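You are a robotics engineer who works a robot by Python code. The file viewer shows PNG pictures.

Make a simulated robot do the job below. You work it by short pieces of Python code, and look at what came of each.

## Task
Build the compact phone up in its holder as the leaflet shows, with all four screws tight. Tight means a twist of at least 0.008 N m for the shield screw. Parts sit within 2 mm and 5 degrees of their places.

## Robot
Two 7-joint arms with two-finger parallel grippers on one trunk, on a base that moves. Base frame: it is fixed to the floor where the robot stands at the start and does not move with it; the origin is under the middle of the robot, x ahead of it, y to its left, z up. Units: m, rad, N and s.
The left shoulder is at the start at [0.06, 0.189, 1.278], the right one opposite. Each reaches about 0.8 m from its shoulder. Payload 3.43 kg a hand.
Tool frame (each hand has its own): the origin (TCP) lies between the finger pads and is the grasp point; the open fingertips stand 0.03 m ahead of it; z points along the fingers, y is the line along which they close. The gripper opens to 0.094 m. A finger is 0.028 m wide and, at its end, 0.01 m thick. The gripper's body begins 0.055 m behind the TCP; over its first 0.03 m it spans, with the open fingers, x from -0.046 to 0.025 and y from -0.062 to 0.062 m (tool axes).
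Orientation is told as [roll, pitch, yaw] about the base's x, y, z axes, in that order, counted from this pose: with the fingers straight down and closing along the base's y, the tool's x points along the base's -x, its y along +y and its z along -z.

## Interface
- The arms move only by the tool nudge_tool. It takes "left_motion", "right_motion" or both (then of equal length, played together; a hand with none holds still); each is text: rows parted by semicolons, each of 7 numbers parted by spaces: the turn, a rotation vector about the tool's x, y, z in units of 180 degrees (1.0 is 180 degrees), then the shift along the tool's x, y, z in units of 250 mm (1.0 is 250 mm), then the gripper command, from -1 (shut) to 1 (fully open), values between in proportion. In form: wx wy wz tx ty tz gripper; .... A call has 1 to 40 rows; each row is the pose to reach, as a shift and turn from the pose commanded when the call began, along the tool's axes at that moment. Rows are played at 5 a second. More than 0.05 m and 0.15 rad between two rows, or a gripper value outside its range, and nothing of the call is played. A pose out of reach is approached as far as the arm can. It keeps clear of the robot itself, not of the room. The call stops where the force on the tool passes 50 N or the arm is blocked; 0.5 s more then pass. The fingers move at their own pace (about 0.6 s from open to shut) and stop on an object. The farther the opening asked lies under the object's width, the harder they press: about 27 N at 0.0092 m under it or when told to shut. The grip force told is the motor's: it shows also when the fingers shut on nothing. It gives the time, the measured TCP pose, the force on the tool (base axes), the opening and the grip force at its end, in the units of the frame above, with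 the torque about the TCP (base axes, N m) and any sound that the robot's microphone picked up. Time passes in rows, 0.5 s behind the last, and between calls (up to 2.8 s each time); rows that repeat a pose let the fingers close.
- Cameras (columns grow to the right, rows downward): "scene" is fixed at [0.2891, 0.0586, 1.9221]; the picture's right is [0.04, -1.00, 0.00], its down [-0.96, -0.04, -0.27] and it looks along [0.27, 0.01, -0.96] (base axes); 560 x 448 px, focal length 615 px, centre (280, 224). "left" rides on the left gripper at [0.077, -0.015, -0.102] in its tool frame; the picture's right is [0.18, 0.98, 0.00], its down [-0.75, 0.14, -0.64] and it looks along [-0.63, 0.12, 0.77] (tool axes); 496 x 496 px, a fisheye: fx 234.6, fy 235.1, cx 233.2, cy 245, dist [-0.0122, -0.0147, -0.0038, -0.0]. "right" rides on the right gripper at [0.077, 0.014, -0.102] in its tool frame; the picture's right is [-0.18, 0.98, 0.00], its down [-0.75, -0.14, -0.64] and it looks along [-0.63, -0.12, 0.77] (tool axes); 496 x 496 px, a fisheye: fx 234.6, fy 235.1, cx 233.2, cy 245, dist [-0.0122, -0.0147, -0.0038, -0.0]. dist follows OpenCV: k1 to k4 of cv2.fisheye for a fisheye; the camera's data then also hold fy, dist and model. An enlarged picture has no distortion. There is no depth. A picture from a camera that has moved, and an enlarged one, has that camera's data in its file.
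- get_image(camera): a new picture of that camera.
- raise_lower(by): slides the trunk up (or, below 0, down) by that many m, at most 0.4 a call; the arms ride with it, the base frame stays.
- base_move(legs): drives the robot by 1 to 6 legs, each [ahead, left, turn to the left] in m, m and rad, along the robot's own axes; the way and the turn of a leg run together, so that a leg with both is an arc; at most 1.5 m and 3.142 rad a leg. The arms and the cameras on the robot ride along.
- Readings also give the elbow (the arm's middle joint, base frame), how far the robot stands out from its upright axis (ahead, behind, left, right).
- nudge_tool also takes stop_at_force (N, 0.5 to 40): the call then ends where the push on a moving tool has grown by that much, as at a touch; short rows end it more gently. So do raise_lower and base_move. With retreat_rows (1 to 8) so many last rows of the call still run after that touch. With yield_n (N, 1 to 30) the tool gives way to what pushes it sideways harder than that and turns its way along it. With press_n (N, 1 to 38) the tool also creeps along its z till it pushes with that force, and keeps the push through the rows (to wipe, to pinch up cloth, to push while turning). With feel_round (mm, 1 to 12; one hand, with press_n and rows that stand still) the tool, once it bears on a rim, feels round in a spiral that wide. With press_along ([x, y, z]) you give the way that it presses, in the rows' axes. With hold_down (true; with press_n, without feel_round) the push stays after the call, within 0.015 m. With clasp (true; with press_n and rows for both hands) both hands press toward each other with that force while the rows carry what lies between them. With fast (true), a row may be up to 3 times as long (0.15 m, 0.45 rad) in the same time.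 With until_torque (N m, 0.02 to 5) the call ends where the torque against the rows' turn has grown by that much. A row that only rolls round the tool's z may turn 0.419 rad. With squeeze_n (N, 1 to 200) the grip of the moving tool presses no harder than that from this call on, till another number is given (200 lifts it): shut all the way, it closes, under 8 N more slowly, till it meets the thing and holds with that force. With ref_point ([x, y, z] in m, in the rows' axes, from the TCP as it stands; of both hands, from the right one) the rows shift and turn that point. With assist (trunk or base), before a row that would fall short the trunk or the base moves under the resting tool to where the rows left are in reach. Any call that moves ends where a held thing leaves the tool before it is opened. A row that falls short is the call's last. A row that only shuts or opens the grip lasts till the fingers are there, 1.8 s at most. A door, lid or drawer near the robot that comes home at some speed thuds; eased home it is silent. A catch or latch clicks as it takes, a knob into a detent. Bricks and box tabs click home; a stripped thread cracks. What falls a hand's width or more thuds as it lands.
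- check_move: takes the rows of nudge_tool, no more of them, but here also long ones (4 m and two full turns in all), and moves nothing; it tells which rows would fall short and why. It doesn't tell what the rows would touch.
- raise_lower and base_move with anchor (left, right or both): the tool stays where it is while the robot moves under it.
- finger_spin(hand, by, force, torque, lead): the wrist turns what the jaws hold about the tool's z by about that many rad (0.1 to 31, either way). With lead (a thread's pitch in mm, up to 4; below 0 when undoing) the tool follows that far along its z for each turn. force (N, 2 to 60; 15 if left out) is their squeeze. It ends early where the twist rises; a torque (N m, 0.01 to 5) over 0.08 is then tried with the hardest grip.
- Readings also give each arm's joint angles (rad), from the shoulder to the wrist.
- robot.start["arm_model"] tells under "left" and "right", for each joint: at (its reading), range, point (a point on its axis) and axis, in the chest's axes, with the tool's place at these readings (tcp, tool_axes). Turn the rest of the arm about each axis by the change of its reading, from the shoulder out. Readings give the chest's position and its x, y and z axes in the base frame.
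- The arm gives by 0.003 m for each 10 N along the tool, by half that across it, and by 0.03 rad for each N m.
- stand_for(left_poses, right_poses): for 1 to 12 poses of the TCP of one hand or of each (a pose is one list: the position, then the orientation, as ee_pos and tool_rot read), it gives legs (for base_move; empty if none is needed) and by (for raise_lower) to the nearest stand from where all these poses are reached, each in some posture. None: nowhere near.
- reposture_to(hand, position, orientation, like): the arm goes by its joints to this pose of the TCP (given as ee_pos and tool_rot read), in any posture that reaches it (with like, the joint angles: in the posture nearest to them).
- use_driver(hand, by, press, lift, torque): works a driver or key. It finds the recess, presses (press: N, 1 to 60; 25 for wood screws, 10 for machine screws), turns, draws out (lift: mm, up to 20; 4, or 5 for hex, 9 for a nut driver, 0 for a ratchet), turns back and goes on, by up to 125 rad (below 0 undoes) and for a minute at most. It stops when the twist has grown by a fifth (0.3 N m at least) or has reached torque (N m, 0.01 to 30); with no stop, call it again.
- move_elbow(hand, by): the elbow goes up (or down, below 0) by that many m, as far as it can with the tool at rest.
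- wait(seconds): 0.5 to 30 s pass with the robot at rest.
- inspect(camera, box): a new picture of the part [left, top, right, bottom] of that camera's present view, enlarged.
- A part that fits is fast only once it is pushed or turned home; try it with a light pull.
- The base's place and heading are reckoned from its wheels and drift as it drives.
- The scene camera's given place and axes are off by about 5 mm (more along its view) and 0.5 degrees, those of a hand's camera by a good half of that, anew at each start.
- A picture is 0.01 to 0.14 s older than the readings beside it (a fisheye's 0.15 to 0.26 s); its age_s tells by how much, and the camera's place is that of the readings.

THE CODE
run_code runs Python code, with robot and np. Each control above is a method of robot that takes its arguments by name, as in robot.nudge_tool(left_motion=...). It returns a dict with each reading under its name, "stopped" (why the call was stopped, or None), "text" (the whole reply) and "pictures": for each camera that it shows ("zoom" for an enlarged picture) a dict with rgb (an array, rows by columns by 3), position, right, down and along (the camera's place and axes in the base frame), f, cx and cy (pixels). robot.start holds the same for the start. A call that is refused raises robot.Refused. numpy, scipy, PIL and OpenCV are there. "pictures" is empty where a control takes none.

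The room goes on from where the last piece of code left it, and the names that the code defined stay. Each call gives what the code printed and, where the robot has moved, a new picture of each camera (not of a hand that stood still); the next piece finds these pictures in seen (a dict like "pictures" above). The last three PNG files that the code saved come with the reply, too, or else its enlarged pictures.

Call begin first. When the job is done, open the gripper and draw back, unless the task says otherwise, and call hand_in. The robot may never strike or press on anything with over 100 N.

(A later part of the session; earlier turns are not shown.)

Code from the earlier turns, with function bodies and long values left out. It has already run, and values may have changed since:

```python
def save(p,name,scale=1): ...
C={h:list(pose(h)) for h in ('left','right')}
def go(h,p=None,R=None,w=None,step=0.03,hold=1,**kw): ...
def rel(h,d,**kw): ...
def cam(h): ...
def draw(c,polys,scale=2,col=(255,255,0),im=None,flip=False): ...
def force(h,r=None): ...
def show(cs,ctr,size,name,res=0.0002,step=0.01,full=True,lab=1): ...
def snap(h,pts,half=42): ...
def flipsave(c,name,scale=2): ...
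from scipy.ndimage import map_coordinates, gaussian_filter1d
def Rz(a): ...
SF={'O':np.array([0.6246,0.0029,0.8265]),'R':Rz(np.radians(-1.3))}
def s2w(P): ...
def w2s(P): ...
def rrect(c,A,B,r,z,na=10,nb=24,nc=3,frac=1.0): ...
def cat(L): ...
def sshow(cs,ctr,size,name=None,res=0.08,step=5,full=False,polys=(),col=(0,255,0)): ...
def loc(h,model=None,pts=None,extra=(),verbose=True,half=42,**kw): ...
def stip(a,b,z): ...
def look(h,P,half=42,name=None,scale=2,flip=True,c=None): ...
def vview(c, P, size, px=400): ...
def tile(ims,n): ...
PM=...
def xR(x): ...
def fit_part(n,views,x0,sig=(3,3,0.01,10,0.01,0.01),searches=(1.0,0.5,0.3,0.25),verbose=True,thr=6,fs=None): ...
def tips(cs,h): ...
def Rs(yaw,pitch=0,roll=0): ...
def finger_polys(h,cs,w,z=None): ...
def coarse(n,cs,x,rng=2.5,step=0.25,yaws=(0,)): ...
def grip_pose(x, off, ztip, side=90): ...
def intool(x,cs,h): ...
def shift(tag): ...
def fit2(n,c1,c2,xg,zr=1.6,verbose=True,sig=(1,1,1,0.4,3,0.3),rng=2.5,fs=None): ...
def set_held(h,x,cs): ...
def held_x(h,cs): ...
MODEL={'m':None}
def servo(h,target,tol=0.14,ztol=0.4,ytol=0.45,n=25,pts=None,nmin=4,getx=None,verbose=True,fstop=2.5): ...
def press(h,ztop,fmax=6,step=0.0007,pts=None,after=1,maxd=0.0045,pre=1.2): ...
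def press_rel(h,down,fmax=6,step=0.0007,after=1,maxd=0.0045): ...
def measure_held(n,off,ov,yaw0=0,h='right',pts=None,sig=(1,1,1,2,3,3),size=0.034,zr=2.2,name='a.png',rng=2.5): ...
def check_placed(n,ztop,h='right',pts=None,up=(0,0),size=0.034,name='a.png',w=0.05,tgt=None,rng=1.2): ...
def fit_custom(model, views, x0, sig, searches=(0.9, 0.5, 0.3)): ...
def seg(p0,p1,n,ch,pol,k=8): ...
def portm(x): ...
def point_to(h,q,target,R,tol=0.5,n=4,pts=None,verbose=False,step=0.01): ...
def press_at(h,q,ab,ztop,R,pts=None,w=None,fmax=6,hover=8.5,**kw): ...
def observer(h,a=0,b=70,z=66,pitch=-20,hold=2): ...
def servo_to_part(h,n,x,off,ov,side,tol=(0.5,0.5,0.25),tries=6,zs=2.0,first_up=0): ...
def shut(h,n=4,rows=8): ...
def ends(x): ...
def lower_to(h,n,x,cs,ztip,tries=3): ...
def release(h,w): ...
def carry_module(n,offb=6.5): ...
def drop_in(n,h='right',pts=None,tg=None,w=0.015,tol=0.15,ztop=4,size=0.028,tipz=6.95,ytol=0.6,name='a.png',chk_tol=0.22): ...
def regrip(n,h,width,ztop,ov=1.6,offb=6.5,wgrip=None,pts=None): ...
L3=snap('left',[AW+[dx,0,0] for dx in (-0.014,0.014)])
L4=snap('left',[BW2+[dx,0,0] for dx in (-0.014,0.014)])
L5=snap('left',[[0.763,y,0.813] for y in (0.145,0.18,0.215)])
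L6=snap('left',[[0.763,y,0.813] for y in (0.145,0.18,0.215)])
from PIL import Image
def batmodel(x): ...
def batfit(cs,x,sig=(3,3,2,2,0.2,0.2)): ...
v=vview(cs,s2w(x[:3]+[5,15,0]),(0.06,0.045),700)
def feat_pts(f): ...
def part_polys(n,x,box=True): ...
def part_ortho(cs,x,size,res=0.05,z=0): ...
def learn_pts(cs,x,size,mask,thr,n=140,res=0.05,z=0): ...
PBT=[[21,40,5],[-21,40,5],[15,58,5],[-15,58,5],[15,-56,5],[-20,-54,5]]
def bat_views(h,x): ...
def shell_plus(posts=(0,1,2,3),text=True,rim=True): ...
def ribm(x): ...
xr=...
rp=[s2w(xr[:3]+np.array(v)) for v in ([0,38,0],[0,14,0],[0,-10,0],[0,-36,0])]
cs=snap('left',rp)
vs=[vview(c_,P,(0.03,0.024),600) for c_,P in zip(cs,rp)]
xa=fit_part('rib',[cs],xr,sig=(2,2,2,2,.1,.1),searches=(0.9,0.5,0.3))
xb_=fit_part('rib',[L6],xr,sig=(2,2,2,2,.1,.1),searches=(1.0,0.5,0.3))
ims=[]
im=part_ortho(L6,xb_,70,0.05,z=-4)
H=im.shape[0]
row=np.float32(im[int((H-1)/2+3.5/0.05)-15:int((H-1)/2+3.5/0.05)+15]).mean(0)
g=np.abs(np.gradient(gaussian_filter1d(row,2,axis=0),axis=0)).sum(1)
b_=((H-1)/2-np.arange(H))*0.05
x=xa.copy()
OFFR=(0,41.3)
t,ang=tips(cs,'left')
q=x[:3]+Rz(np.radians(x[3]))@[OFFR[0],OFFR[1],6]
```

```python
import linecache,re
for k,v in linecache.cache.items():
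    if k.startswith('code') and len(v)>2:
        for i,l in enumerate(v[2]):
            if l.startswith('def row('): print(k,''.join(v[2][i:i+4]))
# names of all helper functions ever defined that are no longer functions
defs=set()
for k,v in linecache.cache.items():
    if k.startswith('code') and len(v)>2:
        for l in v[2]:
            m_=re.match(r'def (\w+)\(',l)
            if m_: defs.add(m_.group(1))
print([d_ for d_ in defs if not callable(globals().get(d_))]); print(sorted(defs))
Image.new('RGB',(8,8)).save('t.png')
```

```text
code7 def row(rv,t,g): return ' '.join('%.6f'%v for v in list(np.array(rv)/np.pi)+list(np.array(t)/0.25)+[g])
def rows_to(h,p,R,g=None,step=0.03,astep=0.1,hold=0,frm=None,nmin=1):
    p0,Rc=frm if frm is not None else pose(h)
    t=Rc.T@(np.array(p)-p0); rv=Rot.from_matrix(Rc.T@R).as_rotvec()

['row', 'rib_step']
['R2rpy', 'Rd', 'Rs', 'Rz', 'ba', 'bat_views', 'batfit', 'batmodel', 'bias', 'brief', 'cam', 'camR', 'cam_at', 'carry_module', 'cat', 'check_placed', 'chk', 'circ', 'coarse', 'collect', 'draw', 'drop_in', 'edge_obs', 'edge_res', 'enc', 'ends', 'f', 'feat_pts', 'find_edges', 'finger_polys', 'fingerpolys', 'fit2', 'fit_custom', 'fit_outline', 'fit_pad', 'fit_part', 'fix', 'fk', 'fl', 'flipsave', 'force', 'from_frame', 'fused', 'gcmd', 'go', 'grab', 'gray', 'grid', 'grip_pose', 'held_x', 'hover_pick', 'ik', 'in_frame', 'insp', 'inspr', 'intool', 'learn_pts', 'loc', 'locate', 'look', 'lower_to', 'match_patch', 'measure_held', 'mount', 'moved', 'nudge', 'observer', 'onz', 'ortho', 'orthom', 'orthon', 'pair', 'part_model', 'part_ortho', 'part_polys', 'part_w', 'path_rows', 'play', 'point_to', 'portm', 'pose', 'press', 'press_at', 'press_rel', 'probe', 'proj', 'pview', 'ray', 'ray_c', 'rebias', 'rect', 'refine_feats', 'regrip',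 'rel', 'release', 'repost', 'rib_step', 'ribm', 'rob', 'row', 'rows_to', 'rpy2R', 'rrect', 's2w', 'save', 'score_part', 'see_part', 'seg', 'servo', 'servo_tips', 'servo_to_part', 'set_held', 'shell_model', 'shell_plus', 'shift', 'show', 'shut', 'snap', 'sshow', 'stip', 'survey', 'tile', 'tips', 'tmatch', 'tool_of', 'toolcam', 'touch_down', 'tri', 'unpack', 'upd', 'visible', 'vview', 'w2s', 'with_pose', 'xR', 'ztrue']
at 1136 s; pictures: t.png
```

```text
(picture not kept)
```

```python
def row(rv,t,g): return ' '.join('%.6f'%v for v in list(np.array(rv)/np.pi)+list(np.array(t)/0.25)+[g])
go('left',C['left'][0]+SF['R']@(q-t)*1e-3,Rz(np.radians(x[3]-90-ang[2]))@C['left'][1],w=0.04,step=0.01,hold=4)
def rib_step(x,ov,move=True):
    cs=snap('left',rp); x=fit_part('rib',[cs],coarse('rib',cs,x,2.0,yaws=(-0.3,0,0.3)),sig=(3,3,1.5,2,0.1,0.1),searches=(0.5,0.4,0.3,0.25))
    t,ang=tips(cs,'left'); e=x[:3]+Rz(np.radians(x[3]))@[OFFR[0],OFFR[1],-ov]-t; dy=x[3]-90-ang[2]; print(' e',e.round(2),round(dy,2),force('left'))
    if move: go('left',C['left'][0]+SF['R']@e*1e-3,Rz(np.radians(dy if abs(dy)>0.2 else 0))@C['left'][1],step=0.003,hold=4,quiet=True,check=False)
    return x,cs,e
x,cs,e=rib_step(x,1.8)
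for k in range(5):
    x,cs,e=rib_step(x,1.8,False)
    if abs(e[0])<0.25 and abs(e[1])<0.6 and abs(e[2])<0.3: break
    rel('left',SF['R']@e*1e-3,hold=4,quiet=True,check=False)
v=vview(cs,s2w(x[:3]+[0,38,0]),(0.05,0.04),700)
save(np.array(draw(v,[s2w(p) for p in part_polys('rib',x)+finger_polys('left',cs,0.04)],1,(0,255,0))),'a.png')
```

```text
left at [0.7672 0.2192 0.8471] [  0.    0.  -91.1] err [-0.7  0.1 -0.8] [-0.1  0.2 -0.1] F [0.12, 0.08, -0.35] w 0.0408 gf 0.1
rib x [135.35 178.07 -14.69   0.21  -0.04   0.02] inl [(60, 60)] sd [0.02 0.13 0.17 0.02 0.08 0.1 ]
 e [-1.01 -0.01 -7.82] -0.15 [ 0.12  0.08 -0.35]
rib x [135.71 178.36 -15.02   0.21  -0.03   0.02] inl [(46, 46)] sd [0.04 0.19 0.31 0.02 0.1  0.1 ]
 e [ 0.25  0.36 -0.19] -0.18 [ 0.1   0.05 -0.13]
at 1139 s; pictures: scene, left, a.png
```

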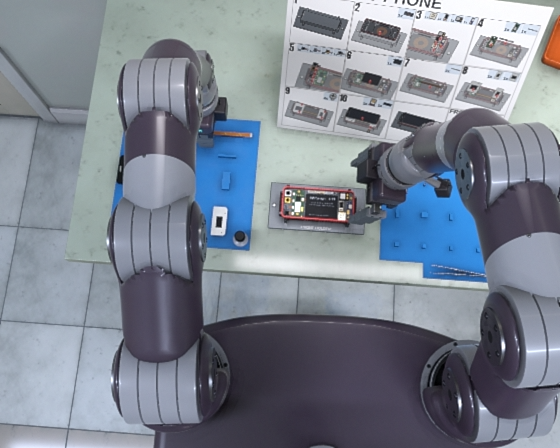

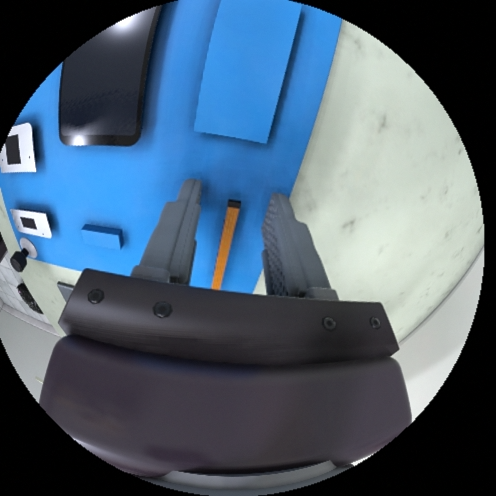

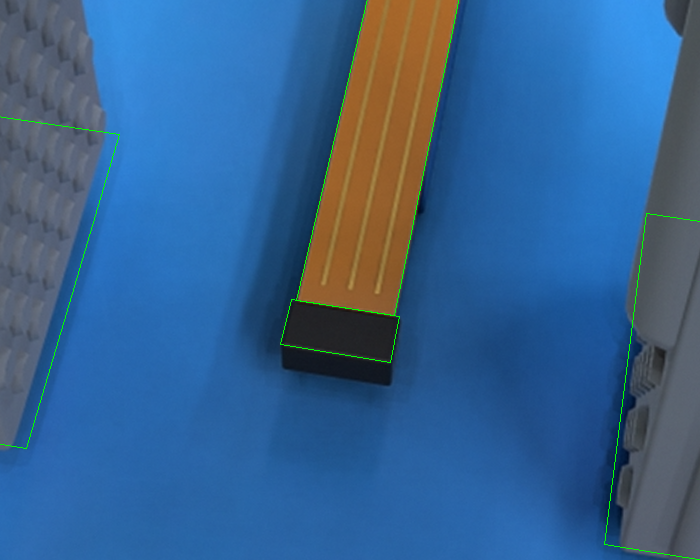

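```python
rel('left',SF['R']@np.array([0.15,0.3,-0.5])*1e-3,hold=4,quiet=True)
x,cs,e=rib_step(x,1.8,False)
go('left',w=0.016,hold=3,quiet=True)
shut('left',4,10)
rel('left',[0,0,0.015],step=0.003,hold=4)
x[2]+=15
cs=snap('left',[s2w(x[:3]+[0,40,0])])
v=vview(cs,s2w(x[:3]+[0,38,0]),(0.04,0.04),600)
save(np.array(draw(v,[s2w(p) for p in part_polys('rib',x)],1,(0,255,0))),'a.png')
z=look('scene',s2w(x[:3]),30,'b.png',1.5)
save(look('right',s2w(x[:3]),30)['rgb'][::-1,::-1].copy(),'c.png',1.5)
```

```text
rib x [135.72 178.38 -15.34   0.19  -0.02   0.02] inl [(46, 46)] sd [0.04 0.18 0.3  0.02 0.1  0.1 ]
 e [ 0.21  0.26 -0.35] -0.2 [ 0.14  0.08 -0.04]
left at [0.7664 0.2195 0.8387] [  0.    0.  -91.1] err [ 0.6  1.3 -0.2] [-0.2  0.2 -0.2] F [-0.07, -0.15, -0.01] w 0.0073 gf 15.0
left at [0.7664 0.2195 0.8537] [  0.    0.  -91.1] err [ 0.   0.1 -0.6] [-0.2  0.2 -0.2] F [0.15, 0.09, -0.1] w 0.0073 gf 15.3
at 1146 s; pictures: scene, left, a.png, b.png, c.png
```

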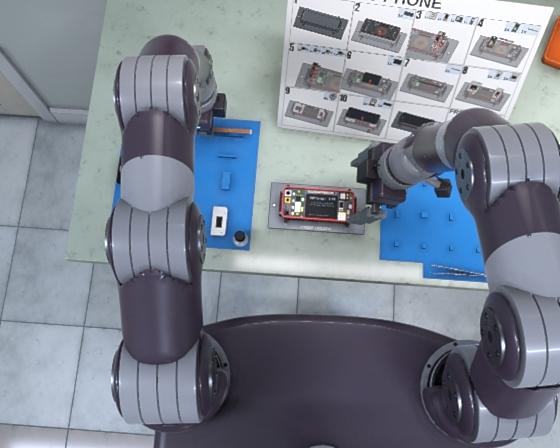

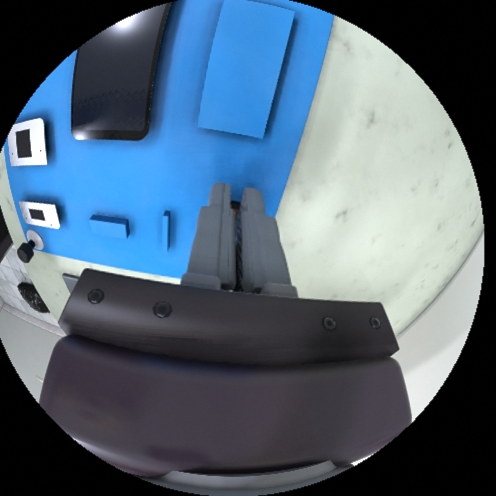

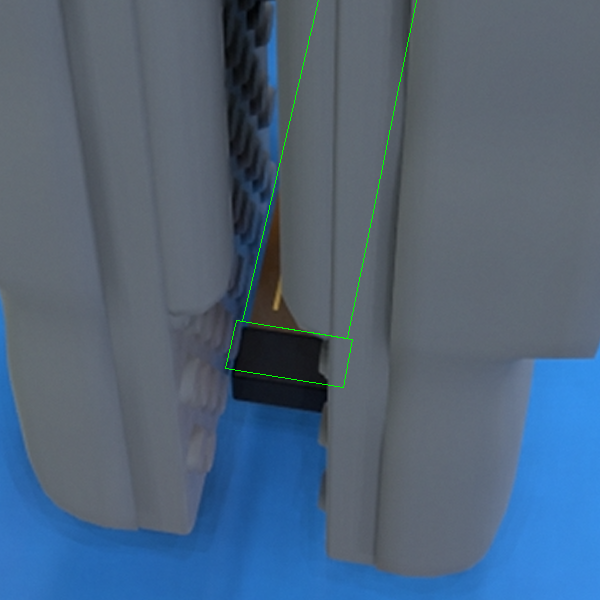

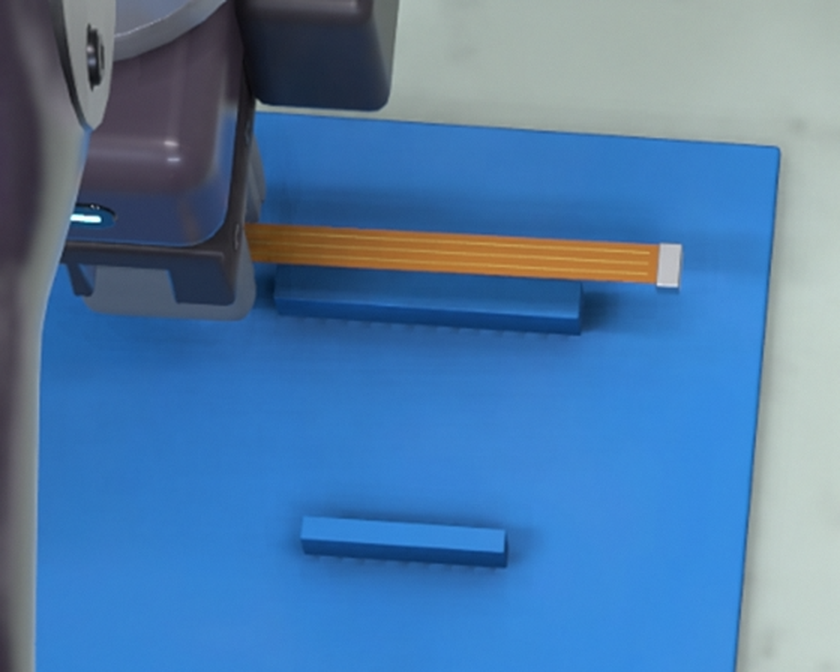

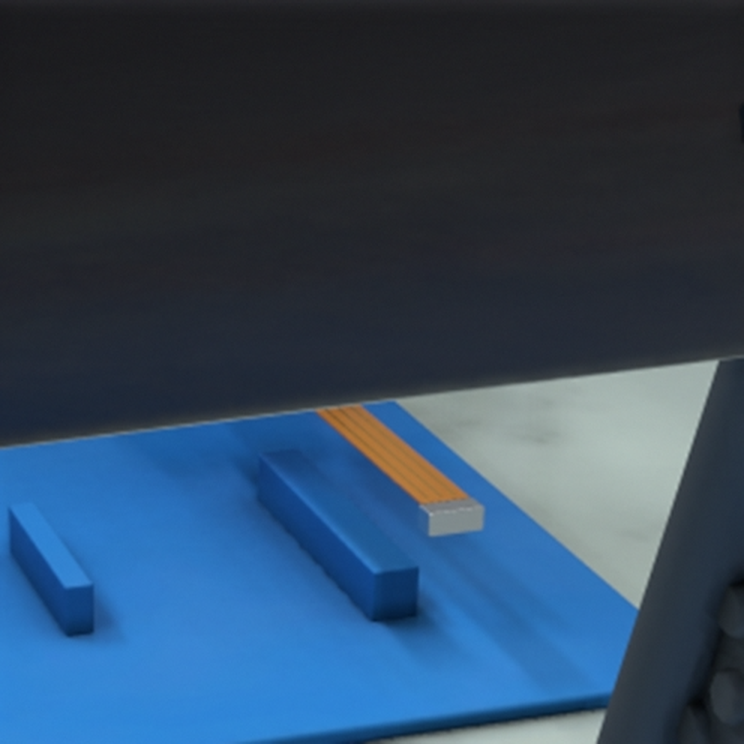

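```python
MODEL['m']=shell_plus()
TR=np.array([-10.36,-13.97])
rel('left',[0,0,0.02],hold=0,quiet=True)
go('left',[0.66,0.15,0.88],step=0.02,hold=0,quiet=True)
go('left',stip(TR[0],TR[1]+41.5,16),Rs(-90),step=0.02,hold=4)
PRB=[[21,40,5],[-21,40,5],[15,58,5],[-15,58,5],[22,8,5],[-25,10,5]]
c1=loc('left',MODEL['m'],pts=PRB); t,ang=tips(c1,'left'); print(t,ang)
xg=np.r_[t+Rz(np.radians(ang[2]+90))@[0,-41.4,1.6],ang[2]+90,0,0]
def rib_views(x): return [s2w(x[:3]+xR(x)@np.array(v)) for v in ([0,36,0],[0,8,0],[0,-16,0],[0,-38,0])]
c1=loc('left',MODEL['m'],pts=PRB,extra=rib_views(xg)[:1]); c2=loc('right',MODEL['m'],extra=rib_views(xg))
vs=[vview(c1,rib_views(xg)[0]+[0,0.005,0],(0.03,0.024),500)]+[vview(c2,P,(0.03,0.024),500) for P in rib_views(xg)]
save(tile([np.array(draw(v,[s2w(p) for p in part_polys('rib',xg)],1,(0,255,0))) for v in vs],3),'a.png')
flipsave(cam('right'),'b.png')
```

```text
left at [0.6148 0.0314 0.8724] [  0.    0.  -91.6] err [-2.4 -0.7 -0.9] [ 0.2 -0.1 -0.1] F [-0.13, -0.18, 0.12] w 0.0073 gf 15.3
loc n 67 inl 66 med 0.021 e [ 0.09 -0.01 -0.18] [-0.21 -0.5  -0.43]
[-12.5208  26.5341  16.0552] [ -0.0031   0.1966 -90.3216]
loc n 67 inl 66 med 0.020 e [ 0.09 -0.01 -0.18] [-0.21 -0.5  -0.43]
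loc n 147 inl 147 med 0.021 e [0.09 0.01 0.03] [-0.42  0.38  0.7 ]
at 1151 s; pictures: scene, left, a.png, b.png
```

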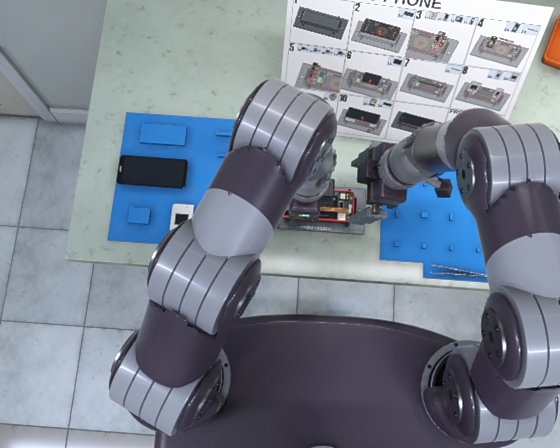

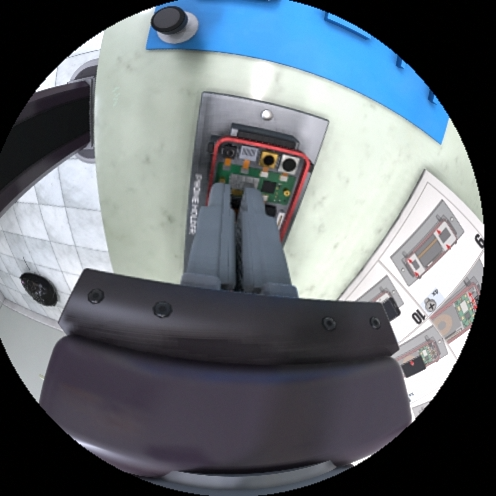

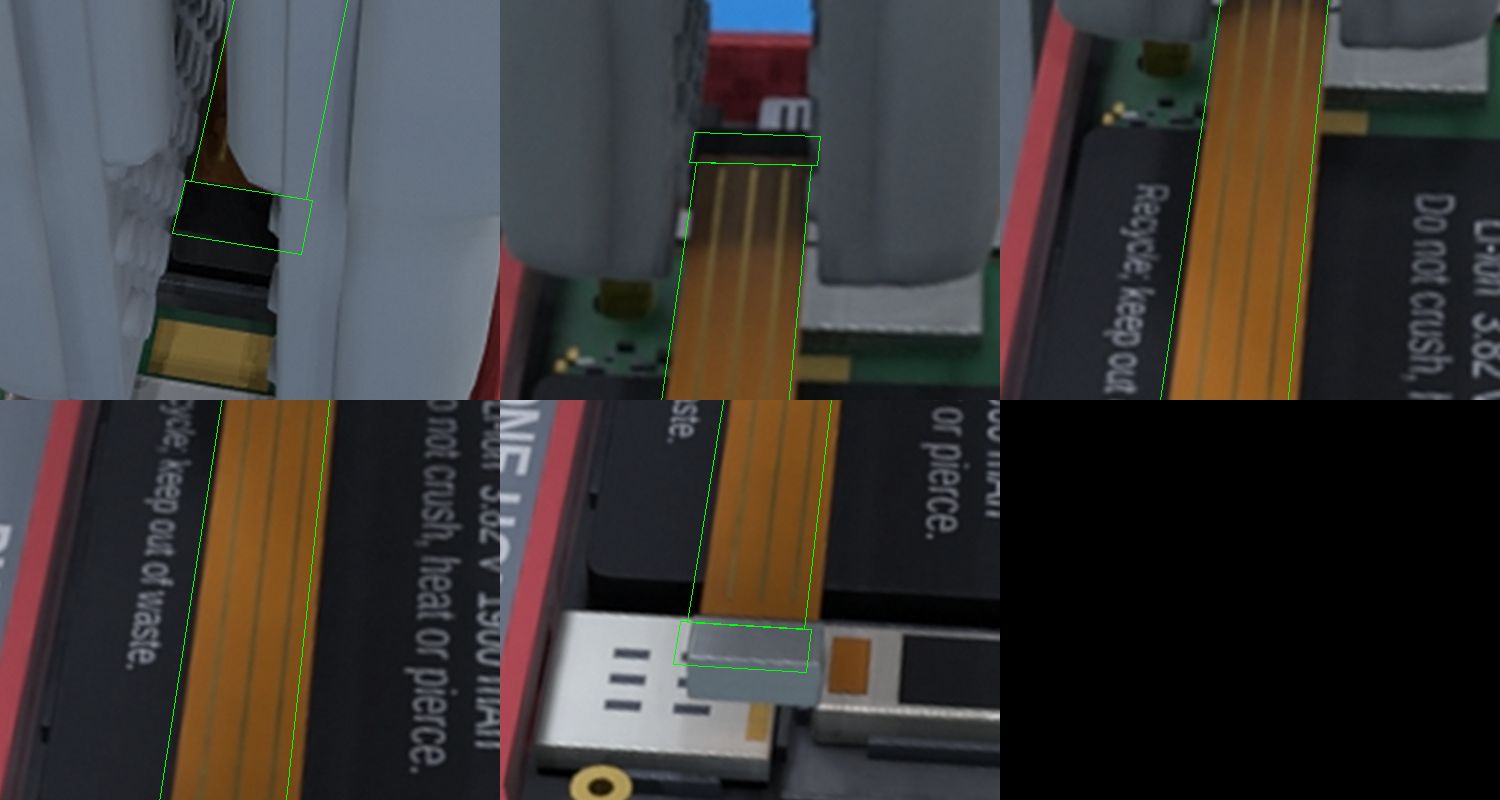

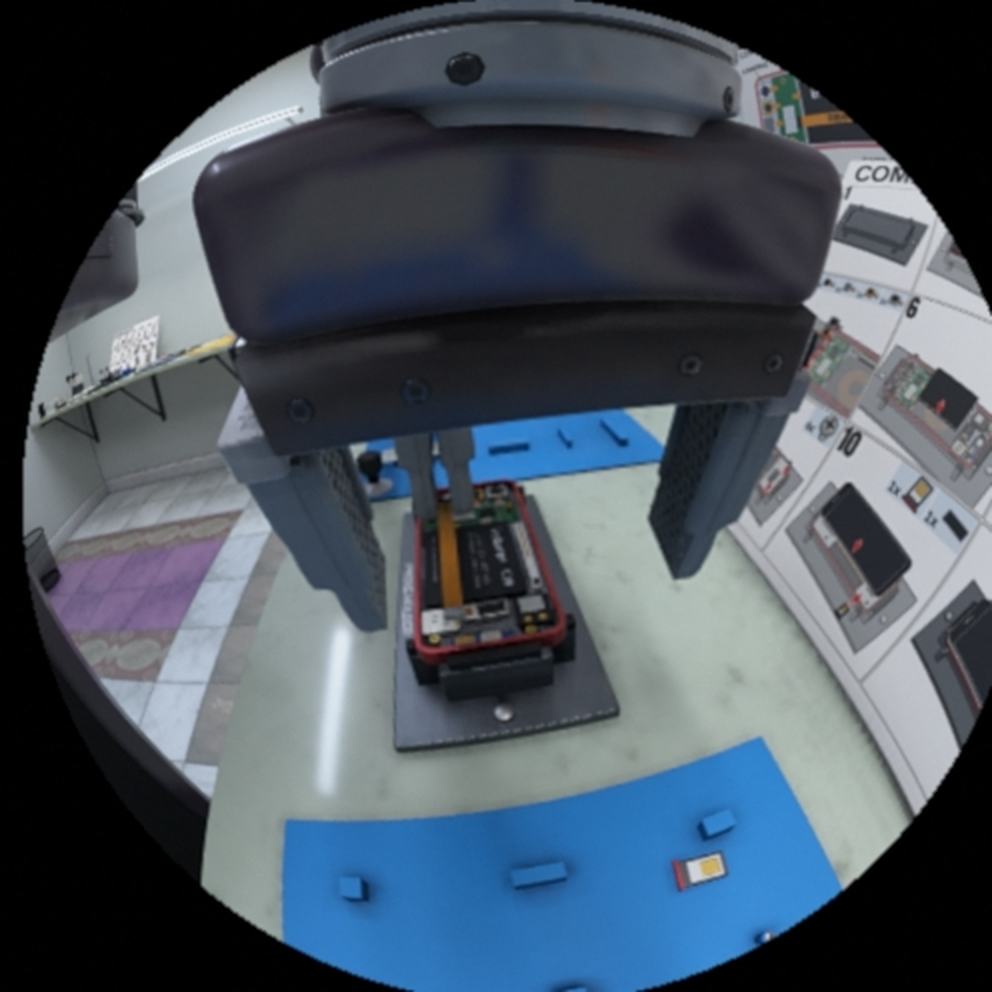

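```python
def ribheld(x):
    Lm=cat([seg([1.9,40.38,0],[3.2,40.38,0],[0,1,0],'gold',-1,6)])[:4]
    Rm=cat([seg([3.51,-39,0],[3.51,26,0],[1,0,0],'gold',-1,24),seg([-3.51,-39,0],[-3.51,26,0],[-1,0,0],'gold',-1,24),
            seg([-3,-40.38,0],[3,-40.38,0],[0,-1,0],'gold',-1,10),seg([-3,40.38,0],[3,40.38,0],[0,1,0],'gold',-1,8)])[:4]
    return [Lm,Rm]
x0_=xg.copy(); x0_[3]+=0.6; x0_[0]+=0.45
x=fit_custom(ribheld,[c1,c2],x0_,[1,1,1,1,1,2],searches=(1.2,0.8,0.5,0.3)); print(intool(x,c1,'left'))
print('black',x[:3]+xR(x)@[0,42.27,0],'white',x[:3]+xR(x)@[0,-42.27,0],tips(c1,'left'))
vs=[vview(c1,rib_views(xg)[0]+[0,0.005,0],(0.02,0.016),500)]+[vview(c2,P,(0.02,0.016),500) for P in rib_views(xg)[::3]]
save(tile([np.array(draw(v,[s2w(p) for p in part_polys('rib',x)],1,(0,255,0))) for v in vs],3),'a.png')
```

```text
x [-12.35 -14.96  18.1    0.19  -0.5    0.18] inl [(6, 6), (58, 58)] sd [0.01 0.31 0.13 0.06 0.57 0.56]
[-41.4821   0.4056  -2.186 ]
black [-12.4872  27.3113  17.7314] white [-12.2062 -57.2251  18.4661] (array([-12.5209,  26.5342,  16.057 ]), array([ -0.0047,   0.1992, -90.3198]))
at 1151 s; pictures: a.png
```

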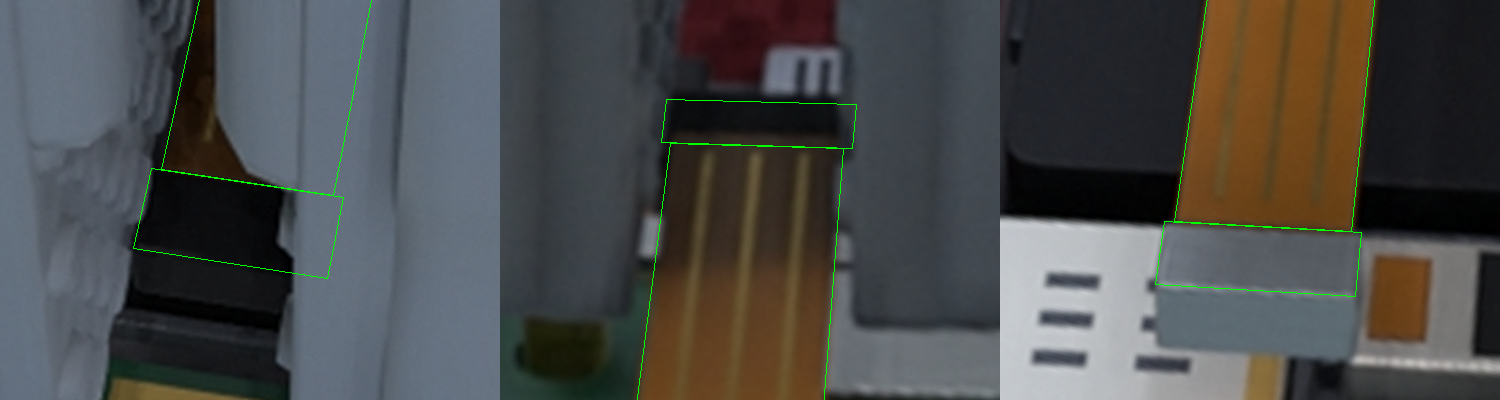

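```python
x_=x.copy(); x_[1]+=0.18; x_[2]+=0.15; x_[4]=-0.15; x_[5]=0; set_held('left',x_,c1); ov=x_[2]-tips(c1,'left')[0][2]; print(ov)
x,cs,ok=servo('left',[*TR,ov+8.5,0.1],pts=PRB,tol=0.5,n=4,nmin=3,ytol=0.3)
x,cs,ok=servo('left',[*TR,ov+5.6,0.1],pts=PRB,tol=0.2,ztol=0.35,n=40,nmin=5,ytol=0.22)
c1=loc('left',MODEL['m'],pts=PRB,extra=rib_views(x)[:1]); c2=loc('right',MODEL['m'],extra=rib_views(x))
xh=held_x('left',c1); print(xh)
x=fit_custom(ribheld,[c1,c2],xh,[1,.3,.3,1,.3,1],searches=(0.5,0.3))
print('black',x[:3]+xR(x)@[0,42.27,0],'white',x[:3]+xR(x)@[0,-42.27,0],tips(c1,'left'))
vs=[vview(c1,rib_views(x)[0]+[0,0.005,0],(0.02,0.016),500)]+[vview(c2,P,(0.03,0.024),500) for P in rib_views(x)[::3]]
save(tile([np.array(draw(v,[s2w(p) for p in part_polys('rib',x)],1,(0,255,0))) for v in vs],3),'a.png')
```

```text
2.1917866762335727
servo False tries 4 last err [-0.36  0.27  0.47 -0.13] sd [0.12 0.34 0.58 0.02] tips z 8.00 F [ 0.3  -0.01 -0.08]
servo True tries 6 last err [ 0.09  0.12  0.18 -0.08] sd [0.31 0.35 0.26 0.2 ] tips z 5.48 F [ 0.14 -0.56 -0.14]
loc n 52 inl 52 med 0.012 e [ 0.07  0.02 -0.17] [ 0.07 -0.28 -0.82]
loc n 143 inl 143 med 0.017 e [0.09 0.   0.03] [-0.44  0.39  0.72]
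[-10.4505 -14.087    7.6168   0.1808  -0.0729   0.1076]
x [-10.49 -13.99   7.62   0.16   0.13   0.48] inl [(6, 6), (58, 58)] sd [0.01 0.13 0.05 0.03 0.25 0.53]
black [-10.6033  28.2788   7.718 ] white [-10.3749 -56.2606   7.5291] (array([-10.6224,  27.227 ,   5.4807]), array([ -0.1131,   0.2754, -90.3291]))
at 1163 s; pictures: scene, left, a.png
```

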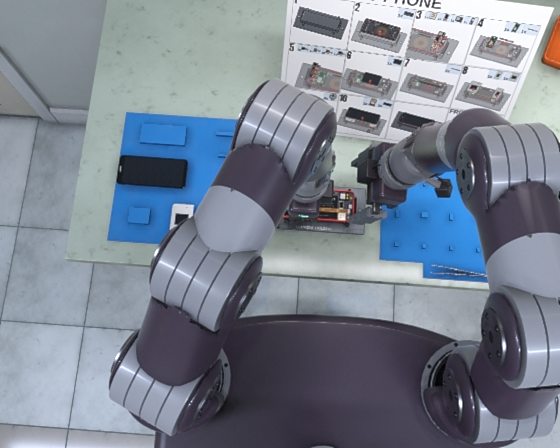

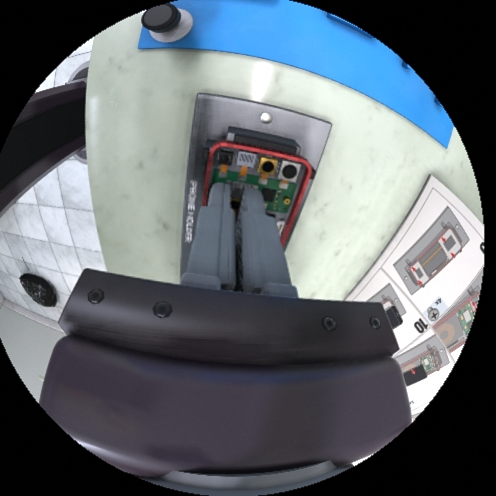

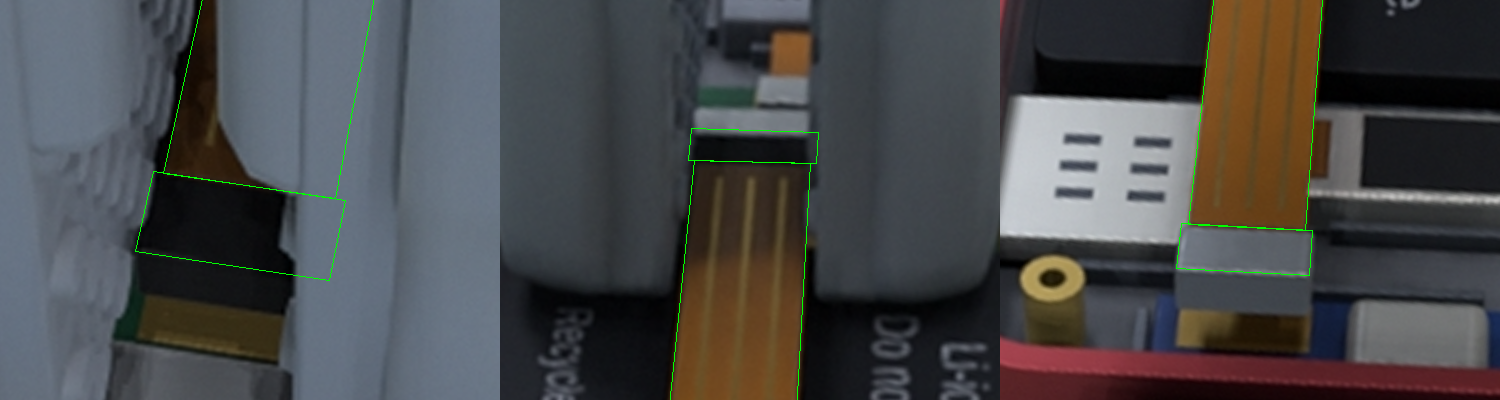

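```python
release('left',0.0106); rel('left',[0,0,0.012],step=0.004,hold=1,quiet=True); go('left',C['left'][0]+SF['R']@np.array([8,-25,5])*1e-3,w=0.07,hold=4,quiet=True)
xg=np.r_[TR,4.3,0.15,0,0]
def check_rib(xg):
    c1=loc('left',MODEL['m'],pts=PBT,extra=rib_views(xg)); c2=loc('right',MODEL['m'],extra=rib_views(xg))
    fs=PM['rib']['f'][:1]
    x=fit2('rib',c1,c2,xg,zr=1.5,rng=1.5,sig=(1,1,1,1,1,2),verbose=False,fs=fs); x=fit_part('rib',[c1,c2],x,sig=(1,1,1,1,1,2),searches=(0.4,0.3,0.25),fs=fs)
    print('black',x[:3]+xR(x)@[0,42.27,0],'white',x[:3]+xR(x)@[0,-42.27,0])
    vs=[vview(c1,rib_views(x)[0]+[0,0.005,0],(0.025,0.02),600),vview(c2,rib_views(x)[3]-[0,0.004,0],(0.025,0.02),600)]
    save(tile([np.array(draw(v,[s2w(p) for p in part_polys('rib',x)],1,(0,255,0))) for v in vs],2),'a.png'); return x,c1,c2
x,c1,c2=check_rib(xg)
```

```text
left at [0.6162 0.032  0.8618] [  0.    0.  -91.6] err [-0.8 -0.5 -0.3] [ 0.3  0.2 -0.1] F [-0.22, -0.16, 0.2] w 0.0102 gf 0.0
loc n 185 inl 180 med 0.024 e [-0.08  0.13 -0.25] [-0.02  0.07 -0.61]
loc n 162 inl 161 med 0.023 e [ 0.11 -0.01  0.05] [-0.54  0.27  0.64]
rib x [-10.62 -13.74   4.39   0.19  -0.08   0.34] inl [(42, 42), (37, 37)] sd [0.01 0.02 0.05 0.02 0.07 0.62]
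black [-10.7671  28.5275   4.334 ] white [-10.4794 -56.012    4.4554]
at 1167 s; pictures: scene, left, a.png
```

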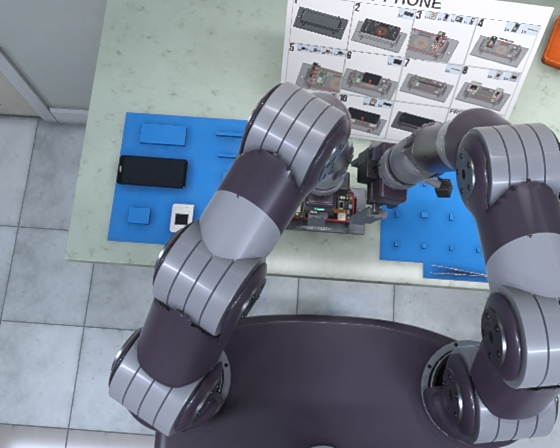

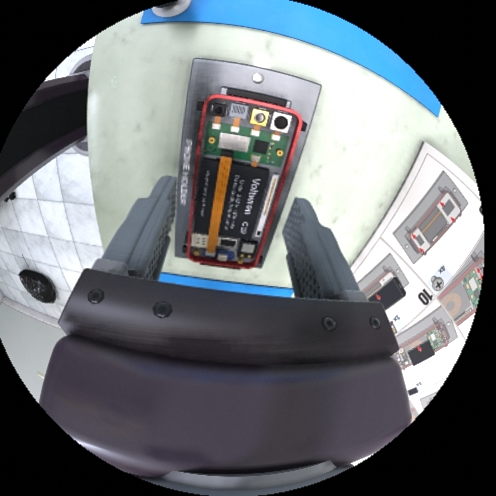

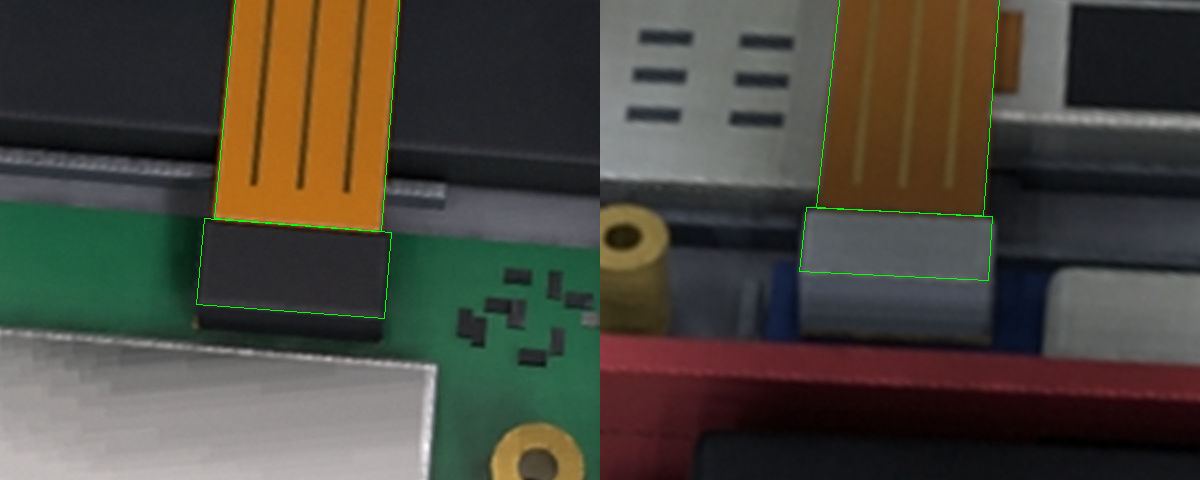

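```python
heard=press_at('left',(0,-10.4,0),(-10.6,-10),4.39,Rs(-90,0,-1.0),pts=PBT,w=0.010,fmax=6)
print(C['left'][1])
go('left',C['left'][0]+SF['R']@np.array([-3,10,5])*1e-3,Rs(-90),w=0.07,hold=4,quiet=True)
x,c1,c2=check_rib(x)
```

```text
point at [-10.64 -10.18   8.56]
press [(3.2, -0.0), (3.9, -0.1), (4.6, 1.8), (5.3, 2.3), (6.0, 6.0)] heard False F [0.15 1.37 5.88]
[[ 0.0279  0.9995 -0.0174]
 [ 0.9996 -0.0279  0.0005]
 [-0.     -0.0175 -0.9998]]
loc n 185 inl 178 med 0.020 e [-0.03  0.1  -0.19] [ 0.51 -0.58  0.19]
loc n 162 inl 160 med 0.023 e [ 0.08 -0.06  0.01] [ 0.02 -0.    0.66]
rib x [-10.59 -13.7    4.38   0.15  -0.11   0.28] inl [(42, 42), (37, 37)] sd [0.01 0.02 0.05 0.02 0.07 0.65]
black [-10.6961  28.5719   4.2976] white [-10.4777 -55.9677   4.4533]
at 1181 s; pictures: scene, left, a.png
```

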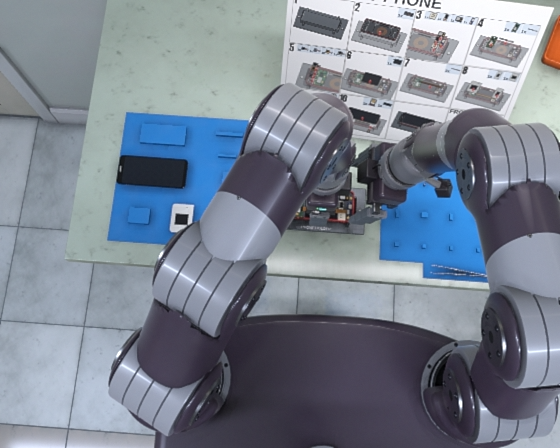

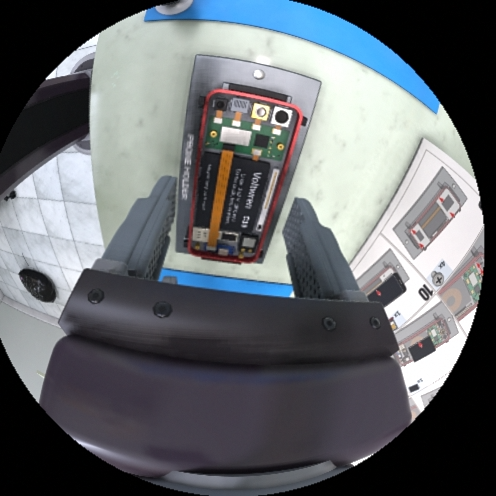

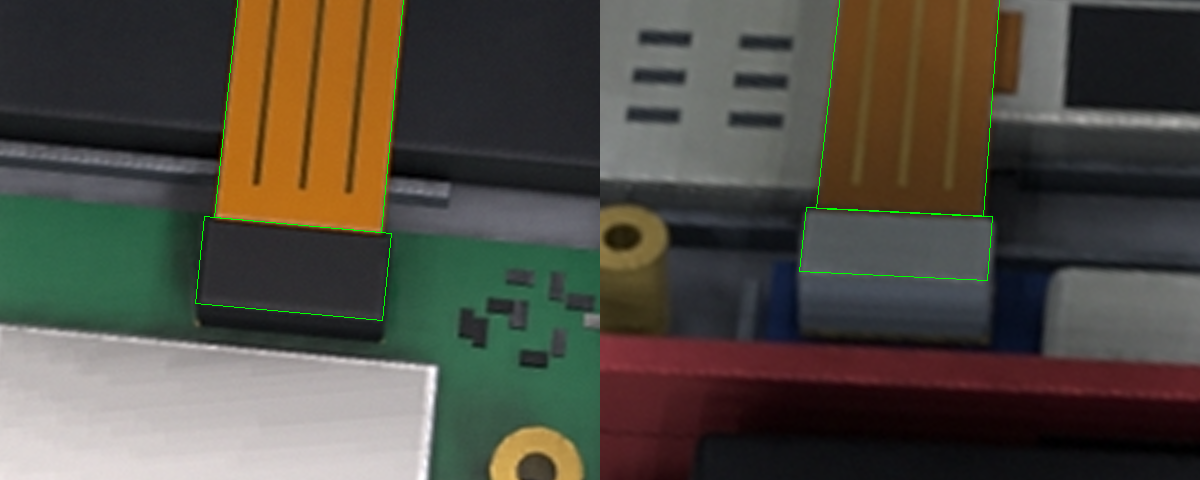

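```python
Rp=Rs(-90,0,1.5); print(Rp[2])
heard=press_at('left',(0,-10.4,0),(-10.6,-10),4.39,Rp,pts=PBT,w=0.010,fmax=6)
go('left',C['left'][0]+SF['R']@np.array([-3,10,5])*1e-3,Rs(-90),w=0.07,hold=4,quiet=True)
x,c1,c2=check_rib(x)
```

```text
[ 0.      0.0262 -0.9997]
point at [-10.13  -9.73   8.59]
NOTE ['heard: snap']
press [(3.2, 0.6), (3.9, 0.6), (4.6, 0.6), (5.3, 2.6), (6.0, 5.4)] heard True F [ 0.39 -1.26  4.97]
loc n 186 inl 179 med 0.022 e [ 0.07 -0.05 -0.16] [ 0.27 -1.17 -0.26]
loc n 150 inl 148 med 0.026 e [0.05 0.03 0.08] [ 0.23 -0.68  0.64]
rib x [-10.44 -13.92   4.55   0.12  -0.07   0.43] inl [(42, 42), (36, 36)] sd [0.01 0.02 0.03 0.02 0.04 0.61]
black [-10.5348  28.3478   4.4997] white [-10.3506 -56.192    4.6011]
at 1193 s; pictures: scene, a.png
```

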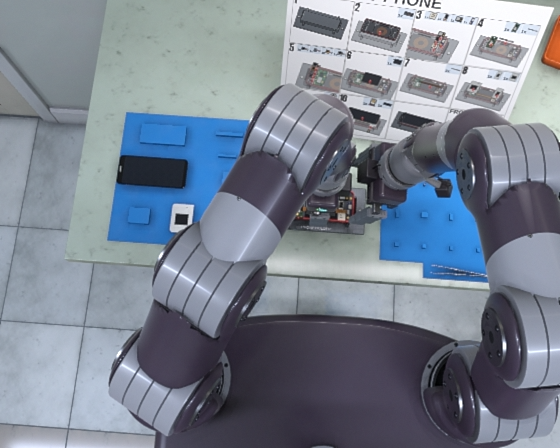

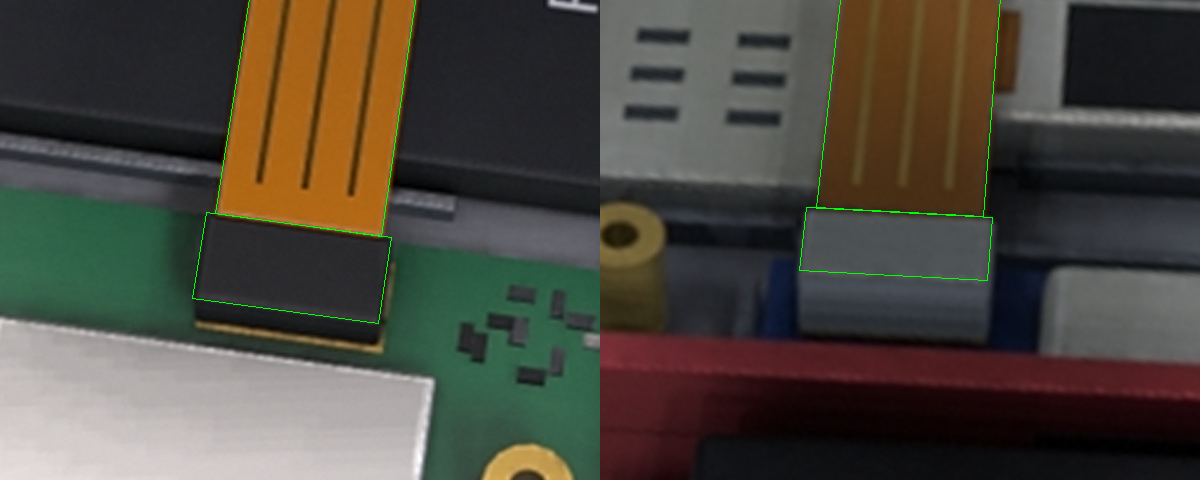

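```python
XRIB=x.copy()
TOPV=c1
show(L3,[0.5916,0.2535,0.8120],np.array([0.066,0.05]),'a.png',res=0.00008)
show(L4,[0.590,0.1843,0.8120],np.array([0.066,0.04]),'b.png',res=0.00008)
sshow(c1,[0,0,4],[66,136],'c.png',res=0.1)
```

```text
at 1193 s; pictures: a.png, b.png, c.png
```

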